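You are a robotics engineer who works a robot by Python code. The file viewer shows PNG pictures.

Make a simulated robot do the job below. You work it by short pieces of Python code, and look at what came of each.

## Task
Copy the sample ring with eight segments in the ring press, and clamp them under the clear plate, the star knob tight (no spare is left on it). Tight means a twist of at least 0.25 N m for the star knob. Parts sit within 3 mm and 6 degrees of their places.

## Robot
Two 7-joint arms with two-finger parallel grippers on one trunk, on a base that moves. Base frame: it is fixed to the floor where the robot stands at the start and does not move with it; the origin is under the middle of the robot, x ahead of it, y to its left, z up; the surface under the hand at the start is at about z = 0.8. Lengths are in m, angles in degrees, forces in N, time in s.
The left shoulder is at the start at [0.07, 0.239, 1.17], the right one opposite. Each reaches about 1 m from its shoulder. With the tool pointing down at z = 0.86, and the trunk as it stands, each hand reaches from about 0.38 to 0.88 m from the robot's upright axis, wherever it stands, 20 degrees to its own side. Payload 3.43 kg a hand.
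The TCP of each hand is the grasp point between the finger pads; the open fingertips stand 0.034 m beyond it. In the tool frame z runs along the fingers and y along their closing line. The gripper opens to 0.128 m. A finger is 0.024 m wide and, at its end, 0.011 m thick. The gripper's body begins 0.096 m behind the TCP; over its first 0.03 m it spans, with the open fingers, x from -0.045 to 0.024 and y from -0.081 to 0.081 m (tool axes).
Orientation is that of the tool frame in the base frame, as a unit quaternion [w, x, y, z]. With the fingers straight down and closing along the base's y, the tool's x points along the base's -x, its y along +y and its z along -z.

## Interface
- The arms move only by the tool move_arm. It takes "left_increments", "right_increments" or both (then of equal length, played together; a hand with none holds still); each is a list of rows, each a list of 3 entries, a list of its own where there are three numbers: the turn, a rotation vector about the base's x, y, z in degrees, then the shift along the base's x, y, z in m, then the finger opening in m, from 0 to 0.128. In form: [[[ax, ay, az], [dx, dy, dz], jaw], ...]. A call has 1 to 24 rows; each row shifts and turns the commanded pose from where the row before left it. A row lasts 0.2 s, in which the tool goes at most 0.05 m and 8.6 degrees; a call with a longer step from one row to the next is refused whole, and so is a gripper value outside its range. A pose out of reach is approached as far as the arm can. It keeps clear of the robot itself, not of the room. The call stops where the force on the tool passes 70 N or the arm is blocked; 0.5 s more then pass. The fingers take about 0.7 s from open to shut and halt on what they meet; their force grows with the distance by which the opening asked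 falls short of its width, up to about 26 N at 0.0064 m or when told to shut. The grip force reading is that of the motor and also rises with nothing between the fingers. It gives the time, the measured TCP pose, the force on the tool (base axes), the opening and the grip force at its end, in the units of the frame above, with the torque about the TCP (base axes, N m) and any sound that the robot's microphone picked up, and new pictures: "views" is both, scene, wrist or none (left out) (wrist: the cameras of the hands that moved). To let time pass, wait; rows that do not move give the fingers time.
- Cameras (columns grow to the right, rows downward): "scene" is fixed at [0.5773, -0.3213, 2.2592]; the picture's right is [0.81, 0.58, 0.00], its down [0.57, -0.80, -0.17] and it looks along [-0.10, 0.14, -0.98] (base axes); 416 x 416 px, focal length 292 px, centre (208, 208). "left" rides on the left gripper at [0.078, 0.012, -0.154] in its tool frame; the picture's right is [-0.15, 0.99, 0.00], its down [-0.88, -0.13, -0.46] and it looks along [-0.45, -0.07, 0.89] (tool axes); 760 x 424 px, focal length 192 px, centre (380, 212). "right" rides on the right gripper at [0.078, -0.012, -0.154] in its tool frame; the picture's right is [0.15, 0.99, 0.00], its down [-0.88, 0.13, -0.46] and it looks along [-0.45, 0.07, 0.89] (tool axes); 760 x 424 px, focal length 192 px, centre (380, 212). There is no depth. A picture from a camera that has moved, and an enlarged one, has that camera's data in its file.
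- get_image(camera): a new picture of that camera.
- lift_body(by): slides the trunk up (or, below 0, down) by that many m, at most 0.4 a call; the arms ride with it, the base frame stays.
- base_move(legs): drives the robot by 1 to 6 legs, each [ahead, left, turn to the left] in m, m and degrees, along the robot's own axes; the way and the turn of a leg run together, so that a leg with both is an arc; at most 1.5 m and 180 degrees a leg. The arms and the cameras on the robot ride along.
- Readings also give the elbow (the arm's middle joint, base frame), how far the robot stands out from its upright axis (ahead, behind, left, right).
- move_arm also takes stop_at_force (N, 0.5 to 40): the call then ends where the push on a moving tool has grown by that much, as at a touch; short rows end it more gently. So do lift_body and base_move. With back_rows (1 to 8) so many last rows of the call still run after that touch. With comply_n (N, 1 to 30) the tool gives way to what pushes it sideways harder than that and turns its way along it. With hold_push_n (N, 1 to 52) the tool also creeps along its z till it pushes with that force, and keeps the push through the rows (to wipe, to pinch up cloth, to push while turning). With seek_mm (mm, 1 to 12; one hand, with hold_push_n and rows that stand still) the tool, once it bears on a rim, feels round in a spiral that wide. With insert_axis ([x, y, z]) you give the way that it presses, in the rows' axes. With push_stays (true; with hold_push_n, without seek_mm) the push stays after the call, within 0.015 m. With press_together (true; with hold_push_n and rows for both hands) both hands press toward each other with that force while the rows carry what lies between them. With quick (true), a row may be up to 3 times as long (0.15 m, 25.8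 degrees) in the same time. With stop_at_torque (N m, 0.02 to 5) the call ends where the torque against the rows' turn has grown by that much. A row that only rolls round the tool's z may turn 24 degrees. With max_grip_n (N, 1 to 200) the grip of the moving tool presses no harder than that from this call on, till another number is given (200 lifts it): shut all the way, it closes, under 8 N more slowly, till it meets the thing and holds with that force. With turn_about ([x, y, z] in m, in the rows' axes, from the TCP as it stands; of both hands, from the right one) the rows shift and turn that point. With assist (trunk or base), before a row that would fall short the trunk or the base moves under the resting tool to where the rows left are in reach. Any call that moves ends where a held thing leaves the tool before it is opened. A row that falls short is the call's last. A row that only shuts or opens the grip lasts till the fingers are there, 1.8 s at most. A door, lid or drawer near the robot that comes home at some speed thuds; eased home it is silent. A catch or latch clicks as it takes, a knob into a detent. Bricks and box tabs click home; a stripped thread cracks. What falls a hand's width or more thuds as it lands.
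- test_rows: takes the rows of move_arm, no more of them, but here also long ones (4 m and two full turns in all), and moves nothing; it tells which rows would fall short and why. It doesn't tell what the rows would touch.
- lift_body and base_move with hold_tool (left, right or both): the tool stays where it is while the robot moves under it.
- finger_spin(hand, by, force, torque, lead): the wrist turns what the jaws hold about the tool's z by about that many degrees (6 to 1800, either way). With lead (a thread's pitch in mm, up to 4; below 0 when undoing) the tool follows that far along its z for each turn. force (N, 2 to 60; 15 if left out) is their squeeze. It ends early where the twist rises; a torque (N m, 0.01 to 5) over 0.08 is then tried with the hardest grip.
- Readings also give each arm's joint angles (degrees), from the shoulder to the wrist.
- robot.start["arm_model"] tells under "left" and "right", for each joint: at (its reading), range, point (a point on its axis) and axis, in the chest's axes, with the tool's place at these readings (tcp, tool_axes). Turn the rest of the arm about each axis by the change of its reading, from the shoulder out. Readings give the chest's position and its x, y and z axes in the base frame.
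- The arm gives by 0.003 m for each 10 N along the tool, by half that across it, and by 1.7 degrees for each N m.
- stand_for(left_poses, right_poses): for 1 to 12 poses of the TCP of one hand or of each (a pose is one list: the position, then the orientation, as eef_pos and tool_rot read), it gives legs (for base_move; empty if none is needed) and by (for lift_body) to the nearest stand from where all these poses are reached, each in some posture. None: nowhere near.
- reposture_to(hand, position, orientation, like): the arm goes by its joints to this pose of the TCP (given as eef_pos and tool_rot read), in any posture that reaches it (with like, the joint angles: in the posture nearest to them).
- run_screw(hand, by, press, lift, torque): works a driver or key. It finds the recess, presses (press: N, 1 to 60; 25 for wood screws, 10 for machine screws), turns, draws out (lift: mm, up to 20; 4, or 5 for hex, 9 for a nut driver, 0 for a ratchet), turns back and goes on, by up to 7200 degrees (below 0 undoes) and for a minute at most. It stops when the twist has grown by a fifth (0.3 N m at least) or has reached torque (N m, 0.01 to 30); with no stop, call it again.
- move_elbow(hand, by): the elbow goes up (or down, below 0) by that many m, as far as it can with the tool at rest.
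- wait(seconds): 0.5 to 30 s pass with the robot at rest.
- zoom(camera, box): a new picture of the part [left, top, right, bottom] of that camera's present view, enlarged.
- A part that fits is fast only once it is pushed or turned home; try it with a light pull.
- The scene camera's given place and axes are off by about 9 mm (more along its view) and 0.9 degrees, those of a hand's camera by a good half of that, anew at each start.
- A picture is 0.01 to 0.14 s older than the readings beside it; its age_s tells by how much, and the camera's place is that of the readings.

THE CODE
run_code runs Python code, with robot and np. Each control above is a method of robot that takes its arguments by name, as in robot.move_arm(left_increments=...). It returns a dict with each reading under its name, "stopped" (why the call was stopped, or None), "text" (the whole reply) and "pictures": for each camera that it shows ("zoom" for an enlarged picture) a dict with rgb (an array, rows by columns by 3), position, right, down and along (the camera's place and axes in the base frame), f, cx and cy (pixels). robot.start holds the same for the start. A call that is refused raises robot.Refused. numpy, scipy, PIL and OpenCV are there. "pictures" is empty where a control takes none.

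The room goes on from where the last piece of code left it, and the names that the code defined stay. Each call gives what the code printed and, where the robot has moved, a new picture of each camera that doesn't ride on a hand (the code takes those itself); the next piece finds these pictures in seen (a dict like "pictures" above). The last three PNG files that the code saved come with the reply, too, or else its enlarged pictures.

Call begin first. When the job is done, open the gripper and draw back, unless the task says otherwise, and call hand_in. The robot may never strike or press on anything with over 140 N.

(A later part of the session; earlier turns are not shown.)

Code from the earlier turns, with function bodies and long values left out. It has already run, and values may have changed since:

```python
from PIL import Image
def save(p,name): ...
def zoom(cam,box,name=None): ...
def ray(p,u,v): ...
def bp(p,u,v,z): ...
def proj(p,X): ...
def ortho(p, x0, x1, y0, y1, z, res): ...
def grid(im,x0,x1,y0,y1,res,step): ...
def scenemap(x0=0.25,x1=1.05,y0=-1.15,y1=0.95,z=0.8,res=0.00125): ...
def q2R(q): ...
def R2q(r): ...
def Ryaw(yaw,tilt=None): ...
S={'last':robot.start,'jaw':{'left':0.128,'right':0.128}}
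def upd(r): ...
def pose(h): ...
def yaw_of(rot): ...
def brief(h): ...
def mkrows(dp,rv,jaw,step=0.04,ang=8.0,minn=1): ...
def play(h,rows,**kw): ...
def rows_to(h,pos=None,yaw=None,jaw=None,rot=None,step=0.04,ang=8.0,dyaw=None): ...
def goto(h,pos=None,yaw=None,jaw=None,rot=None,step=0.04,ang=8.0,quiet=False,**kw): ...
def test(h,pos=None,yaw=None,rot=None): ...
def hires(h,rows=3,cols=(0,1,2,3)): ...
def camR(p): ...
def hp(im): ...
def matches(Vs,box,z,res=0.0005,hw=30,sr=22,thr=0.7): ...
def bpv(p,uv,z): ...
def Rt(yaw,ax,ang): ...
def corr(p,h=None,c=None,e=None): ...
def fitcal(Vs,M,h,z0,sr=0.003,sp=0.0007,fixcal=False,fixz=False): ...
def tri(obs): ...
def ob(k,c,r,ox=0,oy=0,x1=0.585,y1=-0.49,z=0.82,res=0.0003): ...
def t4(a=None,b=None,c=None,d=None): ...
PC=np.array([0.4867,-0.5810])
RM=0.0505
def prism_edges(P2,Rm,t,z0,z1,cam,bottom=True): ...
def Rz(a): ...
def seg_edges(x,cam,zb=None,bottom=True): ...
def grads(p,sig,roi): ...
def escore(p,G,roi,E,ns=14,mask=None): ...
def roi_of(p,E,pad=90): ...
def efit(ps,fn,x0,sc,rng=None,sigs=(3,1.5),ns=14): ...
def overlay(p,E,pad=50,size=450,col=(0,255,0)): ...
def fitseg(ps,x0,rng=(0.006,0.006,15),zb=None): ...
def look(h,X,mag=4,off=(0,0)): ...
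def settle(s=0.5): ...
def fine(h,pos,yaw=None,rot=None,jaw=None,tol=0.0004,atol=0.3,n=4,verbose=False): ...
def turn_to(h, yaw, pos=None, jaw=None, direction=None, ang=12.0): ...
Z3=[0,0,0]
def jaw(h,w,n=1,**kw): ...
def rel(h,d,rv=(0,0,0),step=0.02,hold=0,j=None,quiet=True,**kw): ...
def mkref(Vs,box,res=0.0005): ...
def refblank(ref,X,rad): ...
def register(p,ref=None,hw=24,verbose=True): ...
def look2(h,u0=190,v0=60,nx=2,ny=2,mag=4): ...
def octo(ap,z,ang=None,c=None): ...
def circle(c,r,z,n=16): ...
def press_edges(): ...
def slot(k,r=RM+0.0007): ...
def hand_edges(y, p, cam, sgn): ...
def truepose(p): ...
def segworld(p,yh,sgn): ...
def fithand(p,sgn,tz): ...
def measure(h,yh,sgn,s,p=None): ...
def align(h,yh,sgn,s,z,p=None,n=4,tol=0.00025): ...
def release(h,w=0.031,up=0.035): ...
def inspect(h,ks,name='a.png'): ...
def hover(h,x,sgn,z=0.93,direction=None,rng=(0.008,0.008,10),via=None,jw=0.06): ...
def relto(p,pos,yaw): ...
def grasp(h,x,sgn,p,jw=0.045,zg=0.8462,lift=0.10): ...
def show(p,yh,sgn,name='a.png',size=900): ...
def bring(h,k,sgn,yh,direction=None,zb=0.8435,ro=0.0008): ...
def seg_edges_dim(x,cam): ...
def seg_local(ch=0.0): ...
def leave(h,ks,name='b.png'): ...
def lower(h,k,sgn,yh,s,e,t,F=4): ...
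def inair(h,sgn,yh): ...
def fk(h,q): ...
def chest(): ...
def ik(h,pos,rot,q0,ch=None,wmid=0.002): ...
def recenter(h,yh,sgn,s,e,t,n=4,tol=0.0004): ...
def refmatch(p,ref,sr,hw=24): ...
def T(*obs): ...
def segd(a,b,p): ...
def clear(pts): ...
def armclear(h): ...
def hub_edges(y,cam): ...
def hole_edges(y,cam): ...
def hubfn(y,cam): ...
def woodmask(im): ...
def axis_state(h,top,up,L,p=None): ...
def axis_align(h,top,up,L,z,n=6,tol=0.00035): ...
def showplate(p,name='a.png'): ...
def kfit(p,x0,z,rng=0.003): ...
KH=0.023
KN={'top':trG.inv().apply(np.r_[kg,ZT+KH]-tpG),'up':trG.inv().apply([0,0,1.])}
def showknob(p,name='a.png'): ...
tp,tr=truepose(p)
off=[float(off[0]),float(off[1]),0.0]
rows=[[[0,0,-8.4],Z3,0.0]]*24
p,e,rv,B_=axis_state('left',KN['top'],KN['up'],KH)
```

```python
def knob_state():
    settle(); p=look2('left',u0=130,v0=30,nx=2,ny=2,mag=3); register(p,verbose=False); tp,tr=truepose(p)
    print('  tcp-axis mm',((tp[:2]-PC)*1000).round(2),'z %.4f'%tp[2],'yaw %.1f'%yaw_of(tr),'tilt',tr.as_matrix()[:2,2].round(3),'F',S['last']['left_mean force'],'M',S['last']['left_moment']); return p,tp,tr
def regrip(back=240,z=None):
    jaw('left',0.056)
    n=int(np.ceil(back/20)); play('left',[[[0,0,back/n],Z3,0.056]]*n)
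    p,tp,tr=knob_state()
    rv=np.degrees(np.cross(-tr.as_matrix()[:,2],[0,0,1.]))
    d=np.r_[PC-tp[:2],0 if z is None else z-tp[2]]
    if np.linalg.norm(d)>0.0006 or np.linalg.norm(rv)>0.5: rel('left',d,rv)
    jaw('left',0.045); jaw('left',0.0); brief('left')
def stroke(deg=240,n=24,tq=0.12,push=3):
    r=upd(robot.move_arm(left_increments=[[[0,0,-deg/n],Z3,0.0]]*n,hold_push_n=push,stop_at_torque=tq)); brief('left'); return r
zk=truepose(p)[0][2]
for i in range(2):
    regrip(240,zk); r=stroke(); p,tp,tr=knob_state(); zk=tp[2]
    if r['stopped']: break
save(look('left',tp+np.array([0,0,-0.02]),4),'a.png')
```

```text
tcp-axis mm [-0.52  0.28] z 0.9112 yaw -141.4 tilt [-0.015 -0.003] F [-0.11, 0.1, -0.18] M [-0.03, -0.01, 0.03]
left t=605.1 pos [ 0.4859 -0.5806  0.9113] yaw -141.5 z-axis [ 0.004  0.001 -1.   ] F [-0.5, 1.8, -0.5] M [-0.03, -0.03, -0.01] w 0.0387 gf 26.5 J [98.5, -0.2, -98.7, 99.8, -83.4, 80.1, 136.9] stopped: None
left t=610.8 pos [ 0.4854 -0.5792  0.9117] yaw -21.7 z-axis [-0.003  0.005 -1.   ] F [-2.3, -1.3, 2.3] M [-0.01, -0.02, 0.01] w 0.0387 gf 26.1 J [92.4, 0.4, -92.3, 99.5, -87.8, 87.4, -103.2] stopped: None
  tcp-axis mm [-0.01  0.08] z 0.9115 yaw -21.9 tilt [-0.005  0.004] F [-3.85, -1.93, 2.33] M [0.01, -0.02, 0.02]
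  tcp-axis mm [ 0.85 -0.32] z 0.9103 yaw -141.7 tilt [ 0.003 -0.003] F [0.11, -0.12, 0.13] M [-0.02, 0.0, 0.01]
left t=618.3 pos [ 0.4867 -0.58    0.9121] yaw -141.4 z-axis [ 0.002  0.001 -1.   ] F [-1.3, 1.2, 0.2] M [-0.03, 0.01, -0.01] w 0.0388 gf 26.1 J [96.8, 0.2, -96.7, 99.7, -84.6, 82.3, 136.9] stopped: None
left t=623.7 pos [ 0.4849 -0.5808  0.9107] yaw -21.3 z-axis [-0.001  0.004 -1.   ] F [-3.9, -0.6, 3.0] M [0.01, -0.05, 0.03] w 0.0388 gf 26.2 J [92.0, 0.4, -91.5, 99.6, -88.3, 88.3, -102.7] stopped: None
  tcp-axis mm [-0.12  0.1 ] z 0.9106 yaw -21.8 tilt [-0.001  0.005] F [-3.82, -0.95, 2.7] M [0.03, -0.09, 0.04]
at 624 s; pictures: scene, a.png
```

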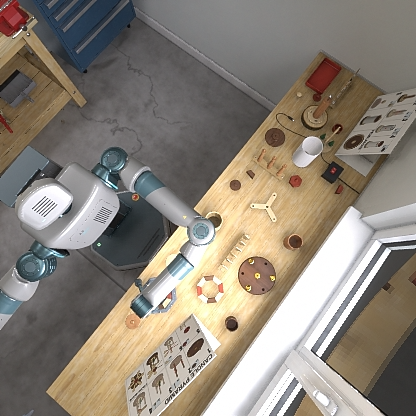

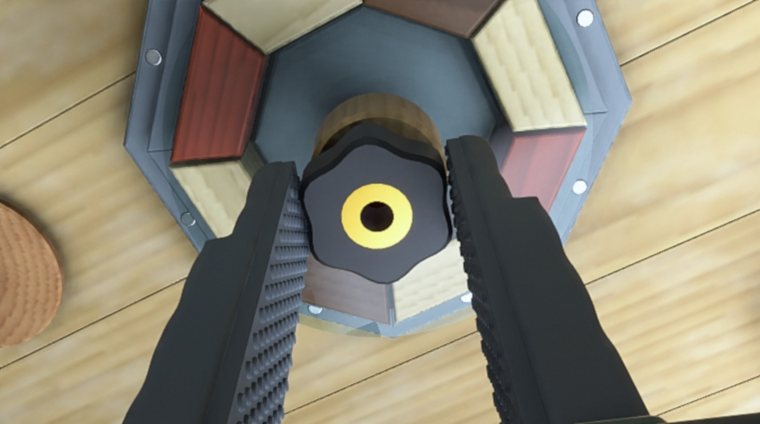

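```python
for i in range(5):
    regrip(240,zk); r=stroke(); p,tp,tr=knob_state(); zk=tp[2]
    if r['stopped']: print(r['text']); break
save(look('left',tp+np.array([0,0,-0.02]),4),'a.png')
```

```text
tcp-axis mm [ 0.05 -0.05] z 0.9095 yaw -141.6 tilt [0.001 0.003] F [-0.04, -0.12, 0.14] M [-0.02, -0.03, -0.02]
left t=630.9 pos [ 0.4865 -0.5798  0.9113] yaw -141.7 z-axis [ 0.001  0.004 -1.   ] F [-1.8, 0.6, -0.8] M [-0.04, -0.02, 0.0] w 0.039 gf 26.0 J [94.9, 0.3, -94.6, 99.6, -86.1, 84.8, 136.8] stopped: None
left t=636.4 pos [ 0.4848 -0.5808  0.9098] yaw -21.6 z-axis [-0.008  0.001 -1.   ] F [-4.2, 1.5, 3.3] M [-0.22, 0.18, 0.06] w 0.039 gf 25.7 J [91.3, 0.5, -90.9, 99.5, -88.6, 88.7, -103.1] stopped: None
  tcp-axis mm [-0.25  0.28] z 0.9097 yaw -21.8 tilt [-0.006 -0.   ] F [-4.02, 2.16, 3.21] M [-0.21, 0.18, 0.09]
  tcp-axis mm [0.22 0.41] z 0.9086 yaw -141.5 tilt [-0.001 -0.003] F [-0.07, 0.1, -0.36] M [0.02, 0.02, -0.02]
left t=643.8 pos [ 0.4869 -0.5807  0.9094] yaw -141.5 z-axis [ 0.002  0.007 -1.   ] F [-1.8, 0.9, -0.1] M [-0.04, -0.01, 0.04] w 0.0389 gf 26.2 J [93.9, 0.2, -93.5, 99.6, -87.0, 86.3, 137.2] stopped: None
left t=649.2 pos [ 0.4854 -0.5818  0.9084] yaw -21.3 z-axis [-0.007 -0.003 -1.   ] F [-2.1, 0.1, 0.1] M [-0.05, -0.06, 0.07] w 0.0389 gf 26.2 J [91.0, 0.6, -90.5, 99.6, -88.9, 89.1, -102.7] stopped: None
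  tcp-axis mm [0.42 0.05] z 0.9080 yaw -21.3 tilt [-0.005 -0.002] F [-1.86, 1.19, 0.11] M [0.01, -0.04, -0.03]
  tcp-axis mm [-0.05  0.53] z 0.9070 yaw -141.6 tilt [-0.     0.002] F [0.08, 0.09, 0.43] M [-0.04, -0.01, 0.0]
left t=655.5 pos [ 0.4866 -0.5821  0.9077] yaw -141.7 z-axis [ 0.001  0.004 -1.   ] F [-0.7, 1.2, 0.2] M [0.0, -0.06, 0.01] w 0.0388 gf 26.3 J [91.9, 0.4, -91.8, 99.6, -88.5, 88.1, 137.1] stopped: None
left t=660.9 pos [ 0.4864 -0.5809  0.9069] yaw -21.2 z-axis [-0.005 -0.003 -1.   ] F [-2.0, 2.8, 3.0] M [-0.06, -0.05, 0.08] w 0.0388 gf 26.0 J [90.4, 0.6, -90.2, 99.7, -89.6, 89.4, -102.6] stopped: None
  tcp-axis mm [0.26 0.1 ] z 0.9072 yaw -21.4 tilt [-0.003 -0.002] F [-2.28, 1.57, 2.35] M [0.0, -0.02, 0.03]
  tcp-axis mm [-0.05 -0.37] z 0.9060 yaw -141.5 tilt [0.001 0.001] F [0.17, -0.15, 0.01] M [0.01, 0.01, 0.0]
left t=667.4 pos [ 0.486  -0.5821  0.9066] yaw -141.6 z-axis [ 0.001  0.003 -1.   ] F [-1.3, 0.4, -0.7] M [0.02, -0.11, 0.01] w 0.0388 gf 26.1 J [91.5, 0.4, -91.4, 99.7, -89.0, 88.4, 137.3] stopped: None
left t=668.9 pos [ 0.486  -0.582   0.9065] yaw -165.2 z-axis [ 0.002  0.    -1.   ] F [-2.0, 0.6, 0.7] M [-0.04, -0.04, -0.1] w 0.0388 gf 26.1 J [91.3, 0.4, -91.3, 99.8, -89.2, 88.6, 113.8] stopped: stopped in row 3 (left hand): the torque grew by the amount asked; the commanded pose is now the measured one
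  tcp-axis mm [-0.79 -0.19] z 0.9070 yaw -164.9 tilt [0.001 0.001] F [-1.8, 0.92, -0.37] M [0.01, -0.03, -0.11]
time: 668.9
left_eef_pos: [0.486, -0.582, 0.9065]
left_tool_rot: [0.0, 0.992, 0.129, 0.001]
left_ft_force: [-2.0, 0.6, 0.7]
left_moment: [-0.04, -0.04, -0.1]
left_grip_width: 0.0388
left_grip_force: 26.1
left_joint angles: [91.3, 0.4, -91.3, 99.8, -89.2, 88.6, 113.8]
left_elbow: [0.5061, -0.2375, 1.1535]
right_eef_pos: [0.401, -1.1807, 1.0281]
right_tool_rot: [0.0, 0.705, 0.709, 0.0]
right_ft_force: [-0.4, 0.1, 0.0]
right_moment: [-0.01, 0.01, 0.0]
right_grip_width: 0.0602
right_grip_force: 0.0
right_joint angles: [80.0, 93.8, -61.2, 89.3, -89.8, 108.8, -94.3]
right_elbow: [0.0822, -1.1246, 1.1621]
left joints allow a turn about the tool's z of: [280.0, -60.0]
trunk travel left (down, up): [-0.624, 0.316]
robot x, y, heading: [0.0064, -0.4556, 0.7]
stands out: [0.578, 0.299, 0.299, 0.774]
chest position: [0.0078, -0.4576, 1.1423]
chest axes: [[1.0, 0.0073, -0.0029], [-0.0073, 1.0, 0.0028], [0.003, -0.0027, 1.0]]
stops so far: 1, the hardest at 71 N
stopped in row 3 (left hand): the torque grew by the amount asked; the commanded pose is now the measured one
at 669 s; pictures: scene, a.png
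```

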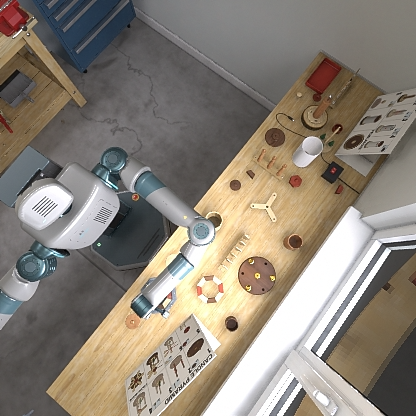

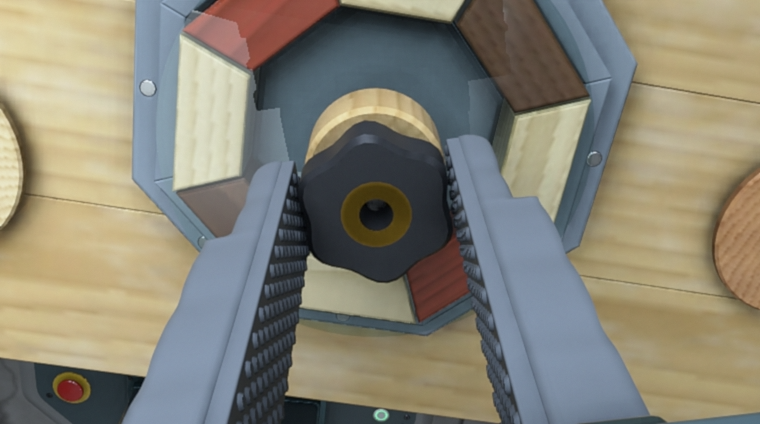

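```python
def mz(n=3):
    v=[]
    for i in range(n): settle(); v.append(S['last']['left_moment'][2])
    return np.mean(v)
step=2.0
for i in range(30):
    r=upd(robot.move_arm(left_increments=[[[0,0,-step/2],Z3,0.0]]*2+[[Z3,Z3,0.0]]*2))
    m=r['left_moment'][2]; print(i,'yaw %.1f'%yaw_of(pose('left')[1]),'J7',r['left_joint angles'][6],'M',r['left_moment'],'F',r['left_ft_force'],'w',r['left_grip_width'],r['stopped'],[l for l in r['text'].split('\n') if 'sound' in l or 'heard' in l])
    if r['stopped'] or m>0.38: break
    step=3.0 if m<0.25 else 2.0
print('mean',mz())
save(look('left',tp+np.array([0,0,-0.02]),4),'a.png')
```

```text
0 yaw -166.3 J7 112.5 M [-0.07, -0.04, 0.17] F [-2.4, 0.3, -0.8] w 0.0388 None []
1 yaw -169.6 J7 109.3 M [-0.02, -0.02, 0.13] F [-1.8, 0.5, -0.2] w 0.0388 None []
2 yaw -172.7 J7 106.3 M [-0.02, -0.05, 0.13] F [-1.9, -0.1, 0.1] w 0.0388 None []
3 yaw -175.6 J7 103.3 M [-0.03, 0.0, 0.12] F [0.6, -1.3, -0.6] w 0.0388 None []
4 yaw -178.3 J7 100.6 M [-0.02, -0.05, 0.15] F [-1.8, -0.8, -0.3] w 0.0388 None []
5 yaw 178.6 J7 97.5 M [0.01, -0.01, 0.14] F [-1.6, -0.6, -0.8] w 0.0388 None []
6 yaw 175.4 J7 94.4 M [-0.07, -0.13, 0.13] F [-2.8, 1.6, 0.4] w 0.0388 None []
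7 yaw 172.4 J7 91.4 M [-0.02, -0.07, 0.14] F [-0.6, 2.6, 0.6] w 0.0388 None []
8 yaw 169.6 J7 88.5 M [-0.14, -0.01, 0.15] F [-1.7, 2.6, 0.7] w 0.0388 None []
9 yaw 166.6 J7 85.5 M [-0.05, -0.04, 0.13] F [0.4, 3.0, -1.0] w 0.0388 None []
10 yaw 163.7 J7 82.6 M [-0.04, -0.03, 0.2] F [0.7, 2.4, -0.3] w 0.0388 None []
11 yaw 160.7 J7 79.5 M [-0.06, -0.01, 0.2] F [-2.5, 0.3, -0.4] w 0.0388 None []
12 yaw 157.6 J7 76.7 M [-0.08, -0.02, 0.18] F [3.4, 0.8, -0.2] w 0.0388 None []
13 yaw 154.8 J7 73.6 M [-0.02, -0.05, 0.21] F [-1.1, 1.3, 2.5] w 0.0388 None []
14 yaw 151.8 J7 70.6 M [0.1, -0.11, 0.16] F [-1.7, 0.6, 0.2] w 0.0388 None []
15 yaw 148.7 J7 67.4 M [-0.04, -0.02, 0.2] F [-2.8, 1.3, -1.4] w 0.0388 None []
16 yaw 145.7 J7 64.4 M [-0.03, 0.01, 0.25] F [-2.4, -0.1, 0.1] w 0.0388 None []
17 yaw 143.6 J7 62.4 M [0.12, 0.06, 0.22] F [-2.2, -0.3, -0.5] w 0.0388 None []
18 yaw 140.7 J7 59.5 M [-0.04, -0.01, 0.23] F [-3.6, 0.5, 0.6] w 0.0388 None []
19 yaw 137.5 J7 56.4 M [-0.02, 0.0, 0.26] F [-3.1, 0.9, 0.3] w 0.0388 None []
20 yaw 135.6 J7 54.3 M [-0.02, -0.04, 0.23] F [-2.1, 1.0, -0.1] w 0.0388 None []
21 yaw 133.0 J7 51.6 M [-0.05, 0.0, 0.24] F [-3.7, 0.4, -0.5] w 0.0388 None []
22 yaw 129.9 J7 48.7 M [0.1, 0.07, 0.26] F [-1.8, -0.3, -0.6] w 0.0388 None []
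23 yaw 127.8 J7 46.5 M [-0.01, -0.01, 0.28] F [-3.5, 0.5, -0.6] w 0.0388 None []
24 yaw 125.8 J7 44.4 M [0.02, 0.01, 0.32] F [-3.0, 0.0, -0.5] w 0.0388 None []
25 yaw 123.8 J7 42.5 M [-0.05, 0.02, 0.28] F [-2.6, 0.5, 0.1] w 0.0388 None []
26 yaw 121.7 J7 40.6 M [0.1, 0.06, 0.34] F [-1.8, 0.3, -0.2] w 0.0388 None []
27 yaw 119.8 J7 38.5 M [0.01, -0.02, 0.34] F [-2.2, 0.3, 0.1] w 0.0388 None []
28 yaw 117.9 J7 36.7 M [0.06, 0.05, 0.3] F [-2.5, 0.4, 1.0] w 0.0388 None []
29 yaw 115.8 J7 34.7 M [0.02, -0.01, 0.31] F [-2.6, 0.7, 0.1] w 0.0388 None []
mean 0.15
at 698 s; pictures: scene, a.png
```

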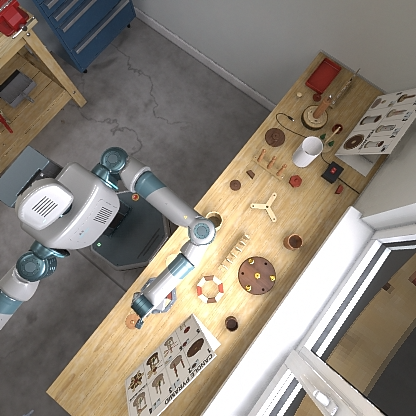

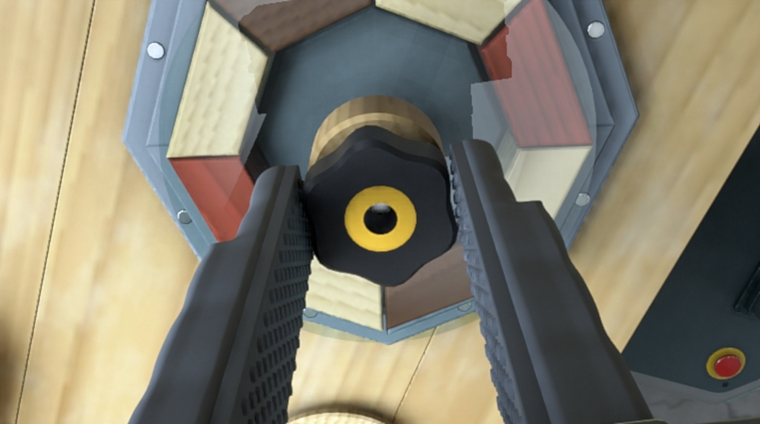

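```python
ms=[]
for i in range(16):
    r=upd(robot.move_arm(left_increments=[[[0,0,-1.25],Z3,0.0]]*2+[[Z3,Z3,0.0]]*2))
    m=r['left_moment'][2]; ms.append(m); print(i,'J7',r['left_joint angles'][6],'M',r['left_moment'],'w',r['left_grip_width'],r['stopped'])
    if r['stopped'] or (len(ms)>=3 and np.mean(ms[-3:])>0.42) or (len(ms)>=2 and m<0.2): break
print(r['text'])
save(look('left',tp+np.array([0,0,-0.02]),4),'a.png')
```

```text
0 J7 32.0 M [-0.03, -0.01, 0.35] w 0.0388 None
1 J7 29.7 M [-0.02, -0.04, 0.36] w 0.0388 None
2 J7 27.5 M [-0.06, 0.01, 0.32] w 0.0388 None
3 J7 24.8 M [-0.01, 0.03, 0.34] w 0.0387 None
4 J7 22.1 M [0.01, -0.04, 0.24] w 0.0383 None
5 J7 19.4 M [-0.07, 0.01, 0.18] w 0.0383 None
time: 703.2
left_eef_pos: [0.4861, -0.5809, 0.9064]
left_tool_rot: [0.002, 0.77, -0.638, -0.001]
left_ft_force: [-0.8, -1.2, 1.1]
left_mean force: [-1.19, -1.77, 0.08]
left_moment: [-0.07, 0.01, 0.18]
left_grip_width: 0.0383
left_grip_force: 25.7
left_joint angles: [90.7, 0.6, -90.6, 99.7, -89.5, 89.1, 19.4]
left_elbow: [0.5026, -0.241, 1.1467]
right_eef_pos: [0.401, -1.1808, 1.028]
right_tool_rot: [0.0, 0.705, 0.709, 0.0]
right_ft_force: [-0.1, 0.8, -0.6]
right_mean force: [0.38, 0.28, -0.48]
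right_moment: [-0.03, 0.0, 0.01]
right_grip_width: 0.0602
right_grip_force: 0.1
right_joint angles: [80.0, 93.8, -61.2, 89.4, -89.7, 108.8, -94.2]
right_elbow: [0.0822, -1.1246, 1.1621]
left joints allow a turn about the tool's z of: [190.0, -150.0]
trunk travel left (down, up): [-0.624, 0.316]
robot x, y, heading: [0.0064, -0.4557, 0.7]
stands out: [0.567, 0.299, 0.299, 0.774]
chest position: [0.0079, -0.4579, 1.1423]
chest axes: [[1.0, 0.0072, -0.003], [-0.0072, 1.0, 0.003], [0.0031, -0.003, 1.0]]
stops so far: 1, the hardest at 71 N
at 703 s; pictures: scene, a.png
```

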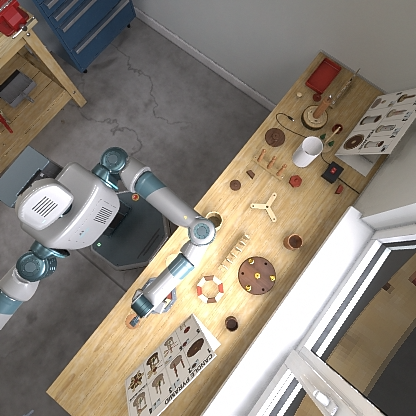

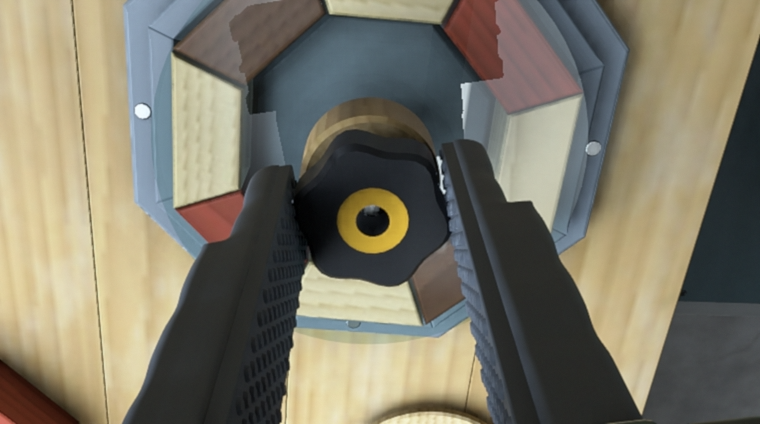

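```python
def star_edges(y,cam,z):
    a=np.radians(np.arange(49)*7.5); r=0.0192+0.0015*np.cos(6*a); a=a+np.radians(y[2])
    P=np.c_[y[0]+r*np.cos(a),y[1]+r*np.sin(a),np.full(len(a),z)]
    return [(P[i],P[i+1]) for i in range(48)]
def knob_angle(name=None):
    settle(); p=look2('left',u0=130,v0=30,nx=2,ny=2,mag=3); register(p,verbose=False); tp,tr=truepose(p)
    q=look('left',[PC[0],PC[1],0.889],6); q['err']=p['err']; q['tcp']=p['tcp']; c=corr(q)
    k,sc=efit([c],lambda y,cam:circle(y[:2],0.0091,0.889,20),PC,[0.001,0.001],(0.002,0.002),ns=3)
    y,sc=efit([c],lambda y,cam:star_edges([k[0],k[1],y[0]],cam,0.888),[30.],[2.],(30,),ns=2)
    ang=y[0]%60; print('knob centre',((k-PC)*1000).round(2),'lobe angle %.1f'%ang,'tool yaw %.1f'%yaw_of(tr),'score %.2f'%sc)
    o=overlay(c,star_edges([k[0],k[1],ang],None,0.888),size=600)
    return ang,o,tp,tr
jaw('left',0.07); a0,o0,tp,tr=knob_angle()
Image.fromarray(o0).save('a.png')
```

```text
knob centre [-0.22  0.79] lobe angle 51.2 tool yaw 100.2 score 1.23
at 704 s; pictures: scene, a.png
```

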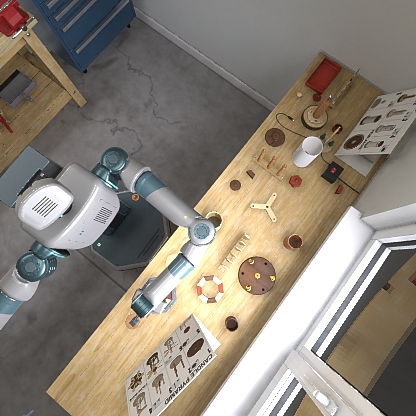

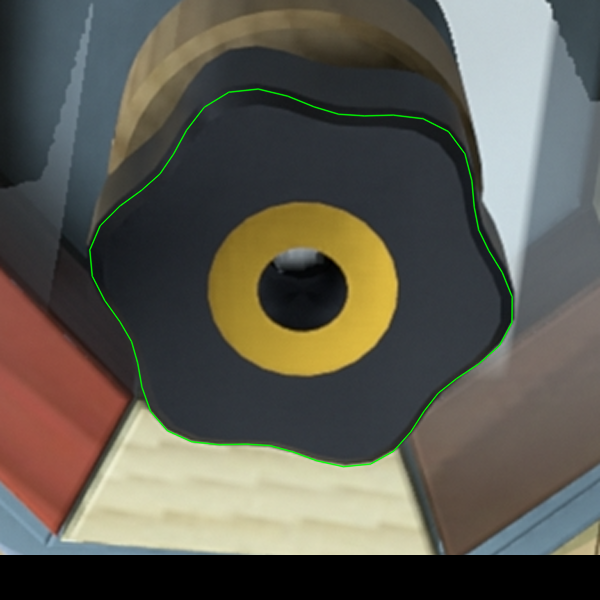

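```python
d=np.r_[PC-tp[:2],0]; rv=(Ryaw(113)*tr.inv()).as_rotvec(degrees=True)
rel('left',d,rv,j=0.05); settle()
r=upd(robot.finger_spin(hand='left',by=30,force=60,torque=0.42,lead=1.25)); print(r['text']); S['jaw']['left']=r['left_grip_width']
jaw('left',0.07); a1,o1,tp,tr=knob_angle()
Image.fromarray(np.hstack([o0,o1])).save('a.png')
```

```text
time: 717.8
left_eef_pos: [0.4862, -0.5828, 0.908]
left_tool_rot: [-0.001, 0.758, -0.653, -0.001]
left_ft_force: [0.5, -0.2, 0.2]
left_mean force: [-0.45, -0.02, -0.28]
left_moment: [0.01, 0.01, 0.01]
left_grip_width: 0.0597
left_grip_force: 0.1
left_joint angles: [90.7, 0.3, -90.6, 99.4, -89.5, 89.3, 17.1]
left_elbow: [0.5003, -0.2438, 1.1506]
right_eef_pos: [0.401, -1.1808, 1.0281]
right_tool_rot: [0.0, 0.705, 0.709, -0.001]
right_ft_force: [0.3, -0.4, 0.0]
right_mean force: [0.0, -0.02, -0.02]
right_moment: [0.0, -0.02, 0.01]
right_grip_width: 0.0602
right_grip_force: 0.1
right_joint angles: [80.0, 93.9, -61.2, 89.3, -89.7, 108.7, -94.2]
right_elbow: [0.0822, -1.1246, 1.1621]
trunk travel left (down, up): [-0.624, 0.316]
robot x, y, heading: [0.0064, -0.4557, 0.7]
stands out: [0.567, 0.299, 0.299, 0.774]
chest position: [0.0081, -0.4577, 1.1423]
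chest axes: [[1.0, 0.0073, -0.0032], [-0.0073, 1.0, 0.0029], [0.0032, -0.0028, 1.0]]
stops so far: 1, the hardest at 71 N
fingers rolled: 0.0
strokes: 2
stopped: the twist at the wrist rose to the torque asked for
knob centre [-0.17  0.77] lobe angle 34.8 tool yaw 98.4 score 1.34
at 719 s; pictures: scene, a.png
```

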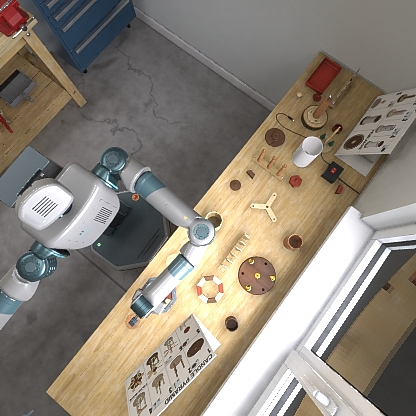

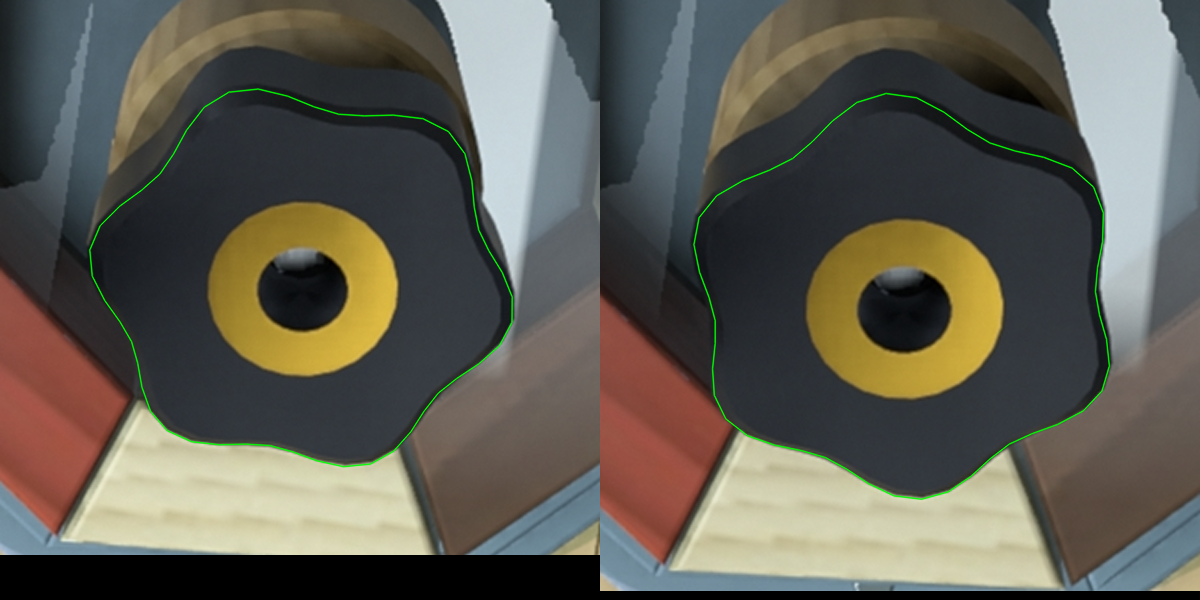

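```python
rel('left',[0,0,0.03],step=0.008,stop_at_force=6); rel('left',[0,0,0.04],step=0.02); jaw('left',0.128); brief('left')
settle(); pA=look2('left'); register(pA)
turn_to('left',10,[PC[0],PC[1],0.98],direction=-1); settle(); pB=look2('left'); register(pB)
ps=[corr(pA),corr(pB)]; E=[]
for k in range(8):
    s=slot(k,RM)
    x,sc=efit(ps,lambda y,cam:seg_edges(y,cam,0.8150,False),slot(k),[0.001,0.001,2],(0.001,0.001,1.5))
    d=Rz(-s[2])[:2,:2]@(x[:2]-s[:2]); print('slot',k,'radial %.2f tang %.2f ang %.2f'%(d[0]*1000,d[1]*1000,x[2]-s[2])); E+=seg_edges(x,ps[0]['position'],0.815,False)
Image.fromarray(np.hstack([overlay(q,E,size=700,pad=70) for q in ps])).save('a.png')
# side look
goto('left',[PC[0],PC[1]+0.14,0.99],10,jaw=0.128)
rot=Rt(-10,[1,0,0],-45); pos=[PC[0],PC[1]+0.16,0.96]
rr=test('left',pos,rot=rot)
if 'every row' in rr['text']:
    goto('left',pos,rot=rot); settle(); save(look('left',[PC[0],PC[1],0.86],4),'b.png')
```

```text
left t=722.3 pos [ 0.487  -0.5809  0.9778] yaw 98.5 z-axis [-0.002  0.004 -1.   ] F [0.7, 0.8, 0.2] M [0.02, -0.02, 0.0] w 0.1276 gf 0.1 J [96.1, 0.4, -85.6, 98.6, -83.4, 93.4, 16.5] stopped: None
reg n 338 rot [ 0.05 -0.03 -0.11] pos [ 0.7   0.24 -0.98] med [0.02 0.08] sd [0.06 0.1  0.05]
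left t=725.7 pos [ 0.4847 -0.5821  0.979 ] yaw 9.3 z-axis [-0.004 -0.    -1.   ] F [0.4, 0.0, 0.6] M [0.0, -0.03, 0.01] w 0.1276 gf 0.2 J [93.7, 0.1, -82.7, 98.7, -85.2, 96.6, -71.9] stopped: None
reg n 525 rot [-0.1  -0.18 -0.05] pos [1.02 1.03 0.82] med [0.02 0.09] sd [0.07 0.06 0.04]
slot 0 radial 0.93 tang -0.47 ang -1.06
slot 1 radial 0.78 tang -0.07 ang -0.97
slot 2 radial 0.73 tang -1.55 ang -0.56
slot 3 radial 0.23 tang -0.07 ang -1.75
slot 4 radial 0.58 tang -1.22 ang -0.48
slot 5 radial 0.14 tang 0.49 ang -0.31
slot 6 radial 0.79 tang -0.53 ang 0.31
slot 7 radial 0.82 tang 0.55 ang 0.32
left t=727.6 pos [ 0.4883 -0.4406  0.9927] yaw 10.0 z-axis [-0.002 -0.002 -1.   ] F [-0.2, -0.8, 1.0] M [0.0, -0.01, -0.01] w 0.1276 gf 0.1 J [93.5, 18.8, -80.1, 114.1, -82.5, 98.5, -74.2] stopped: None
every row is in reach
left t=729.6 pos [ 0.4837 -0.4226  0.9587] yaw -6.7 z-axis [ 0.009 -0.706 -0.708] F [0.7, 0.2, -0.3] M [0.01, -0.01, 0.01] w 0.1276 gf 0.0 J [68.7, 43.0, -65.8, 126.8, -89.1, 62.3, -111.5] stopped: None
at 730 s; pictures: scene, a.png, b.png
```

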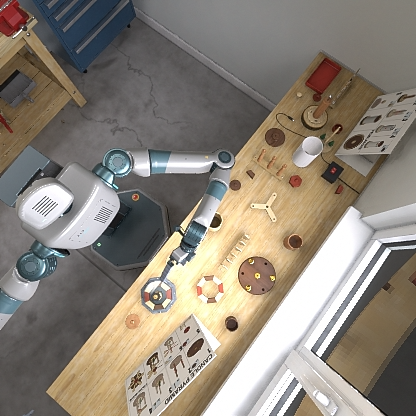

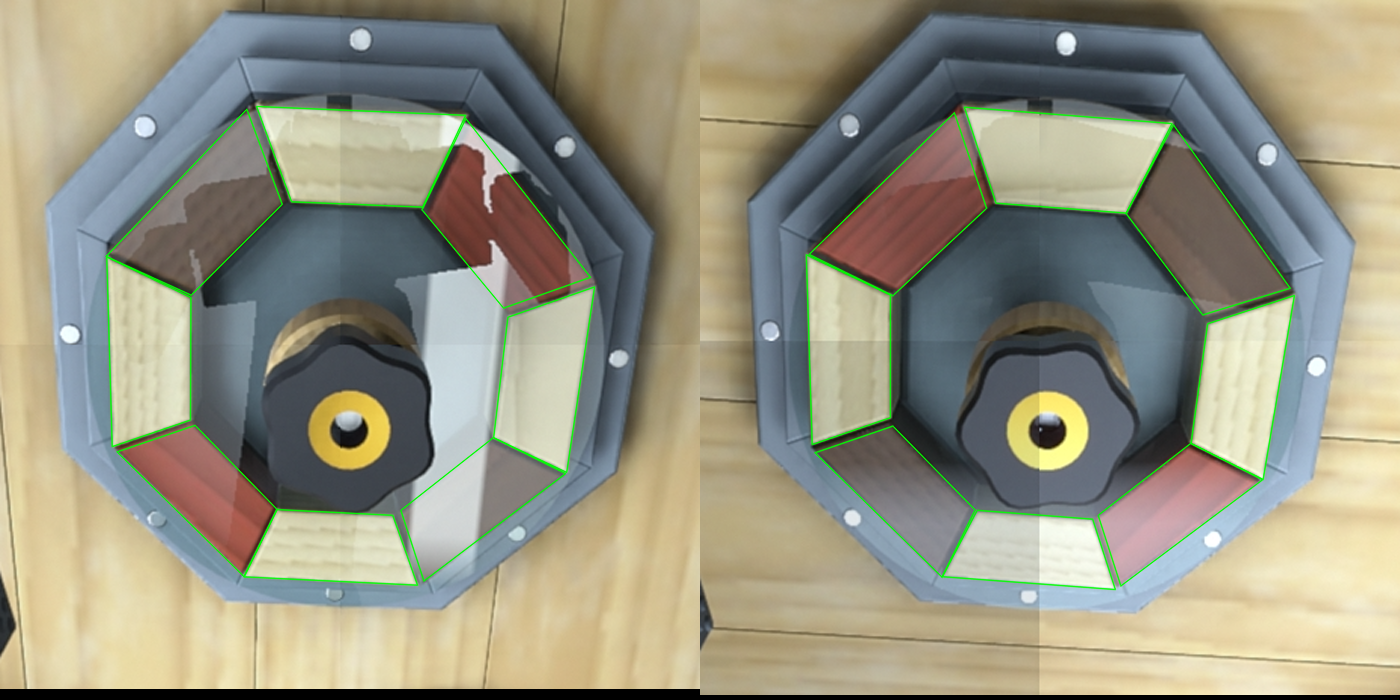

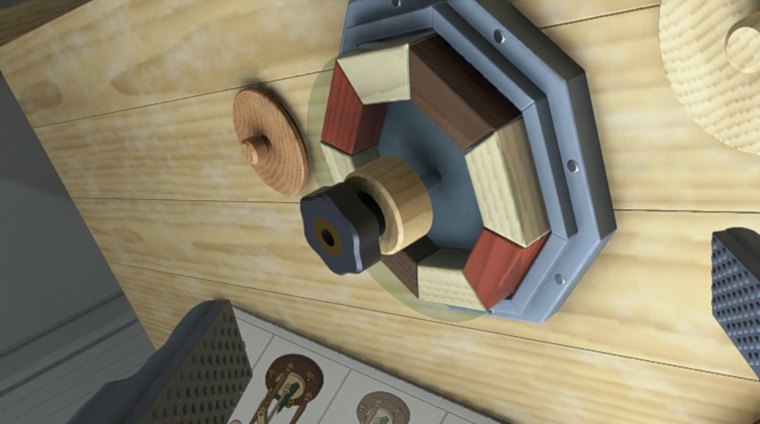

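```python
goto('left',[0.46,-0.36,1.08],10)
goto('left',[0.36,-0.22,1.10],10,jaw=0.128)
jaw('right',0.128); brief('right')
m=scenemap()
Image.fromarray(grid(m,0.25,1.05,-1.15,0.95,0.00125,0.1)).save('map.png')
```

```text
left t=732.1 pos [ 0.4631 -0.3572  1.0792] yaw 10.1 z-axis [-0.002 -0.002 -1.   ] F [-0.2, 1.0, 0.5] M [0.02, 0.03, 0.0] w 0.1276 gf 0.1 J [103.0, 29.8, -76.1, 120.1, -69.8, 101.3, -76.8] stopped: None
left t=733.9 pos [ 0.3601 -0.222   1.0998] yaw 10.0 z-axis [-0.002 -0.002 -1.   ] F [-0.3, 0.8, 0.2] M [-0.01, 0.0, -0.04] w 0.1276 gf 0.1 J [109.6, 52.4, -72.4, 138.8, -56.7, 101.3, -78.7] stopped: None
right t=734.6 pos [ 0.402 -1.181  1.028] yaw -89.7 z-axis [-0.003 -0.    -1.   ] F [-0.3, 1.0, 0.5] M [0.02, 0.01, 0.01] w 0.1277 gf 0.2 J [79.2, 93.8, -61.0, 88.8, -89.7, 108.2, -94.6] stopped: None
at 735 s; pictures: scene, map.png
```

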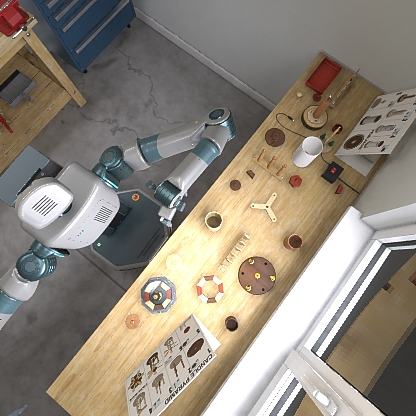

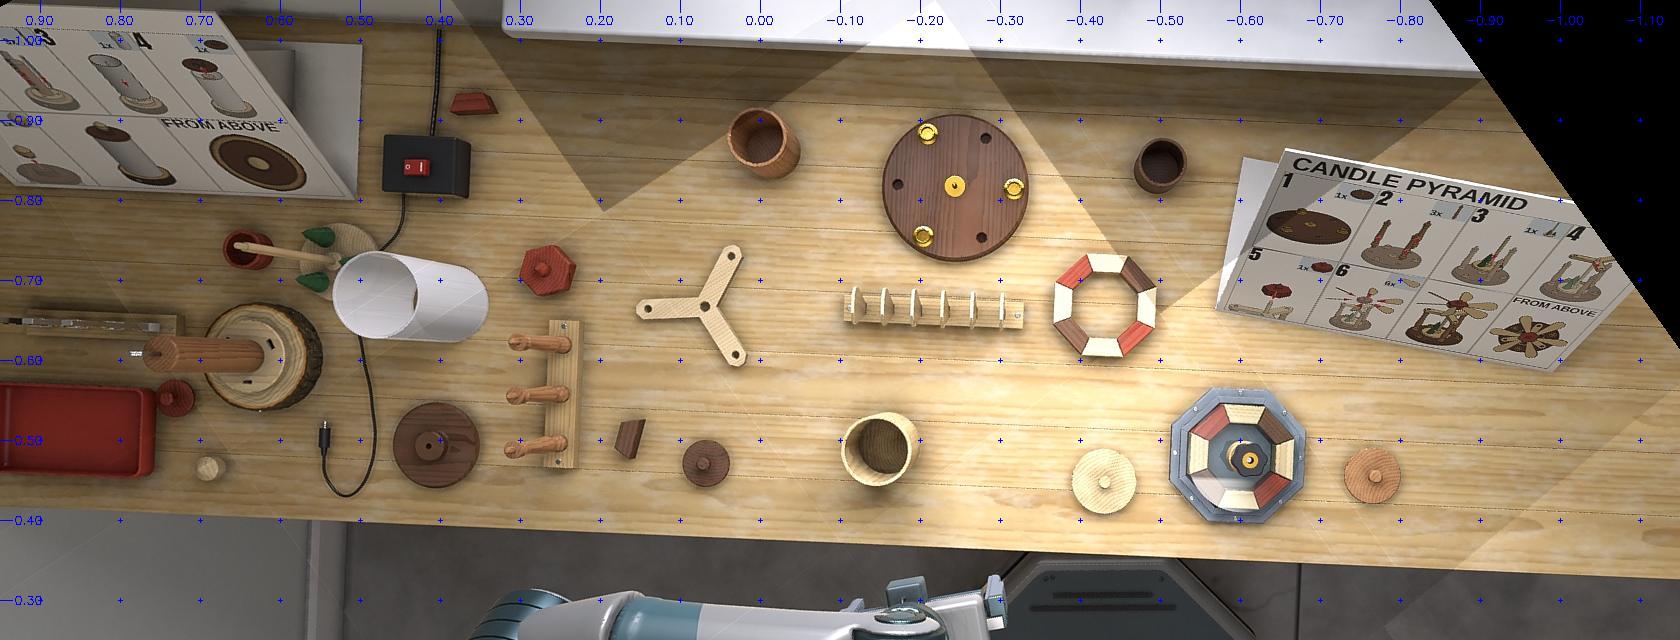

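Request:
hand_in()

```text
Handed in.
```

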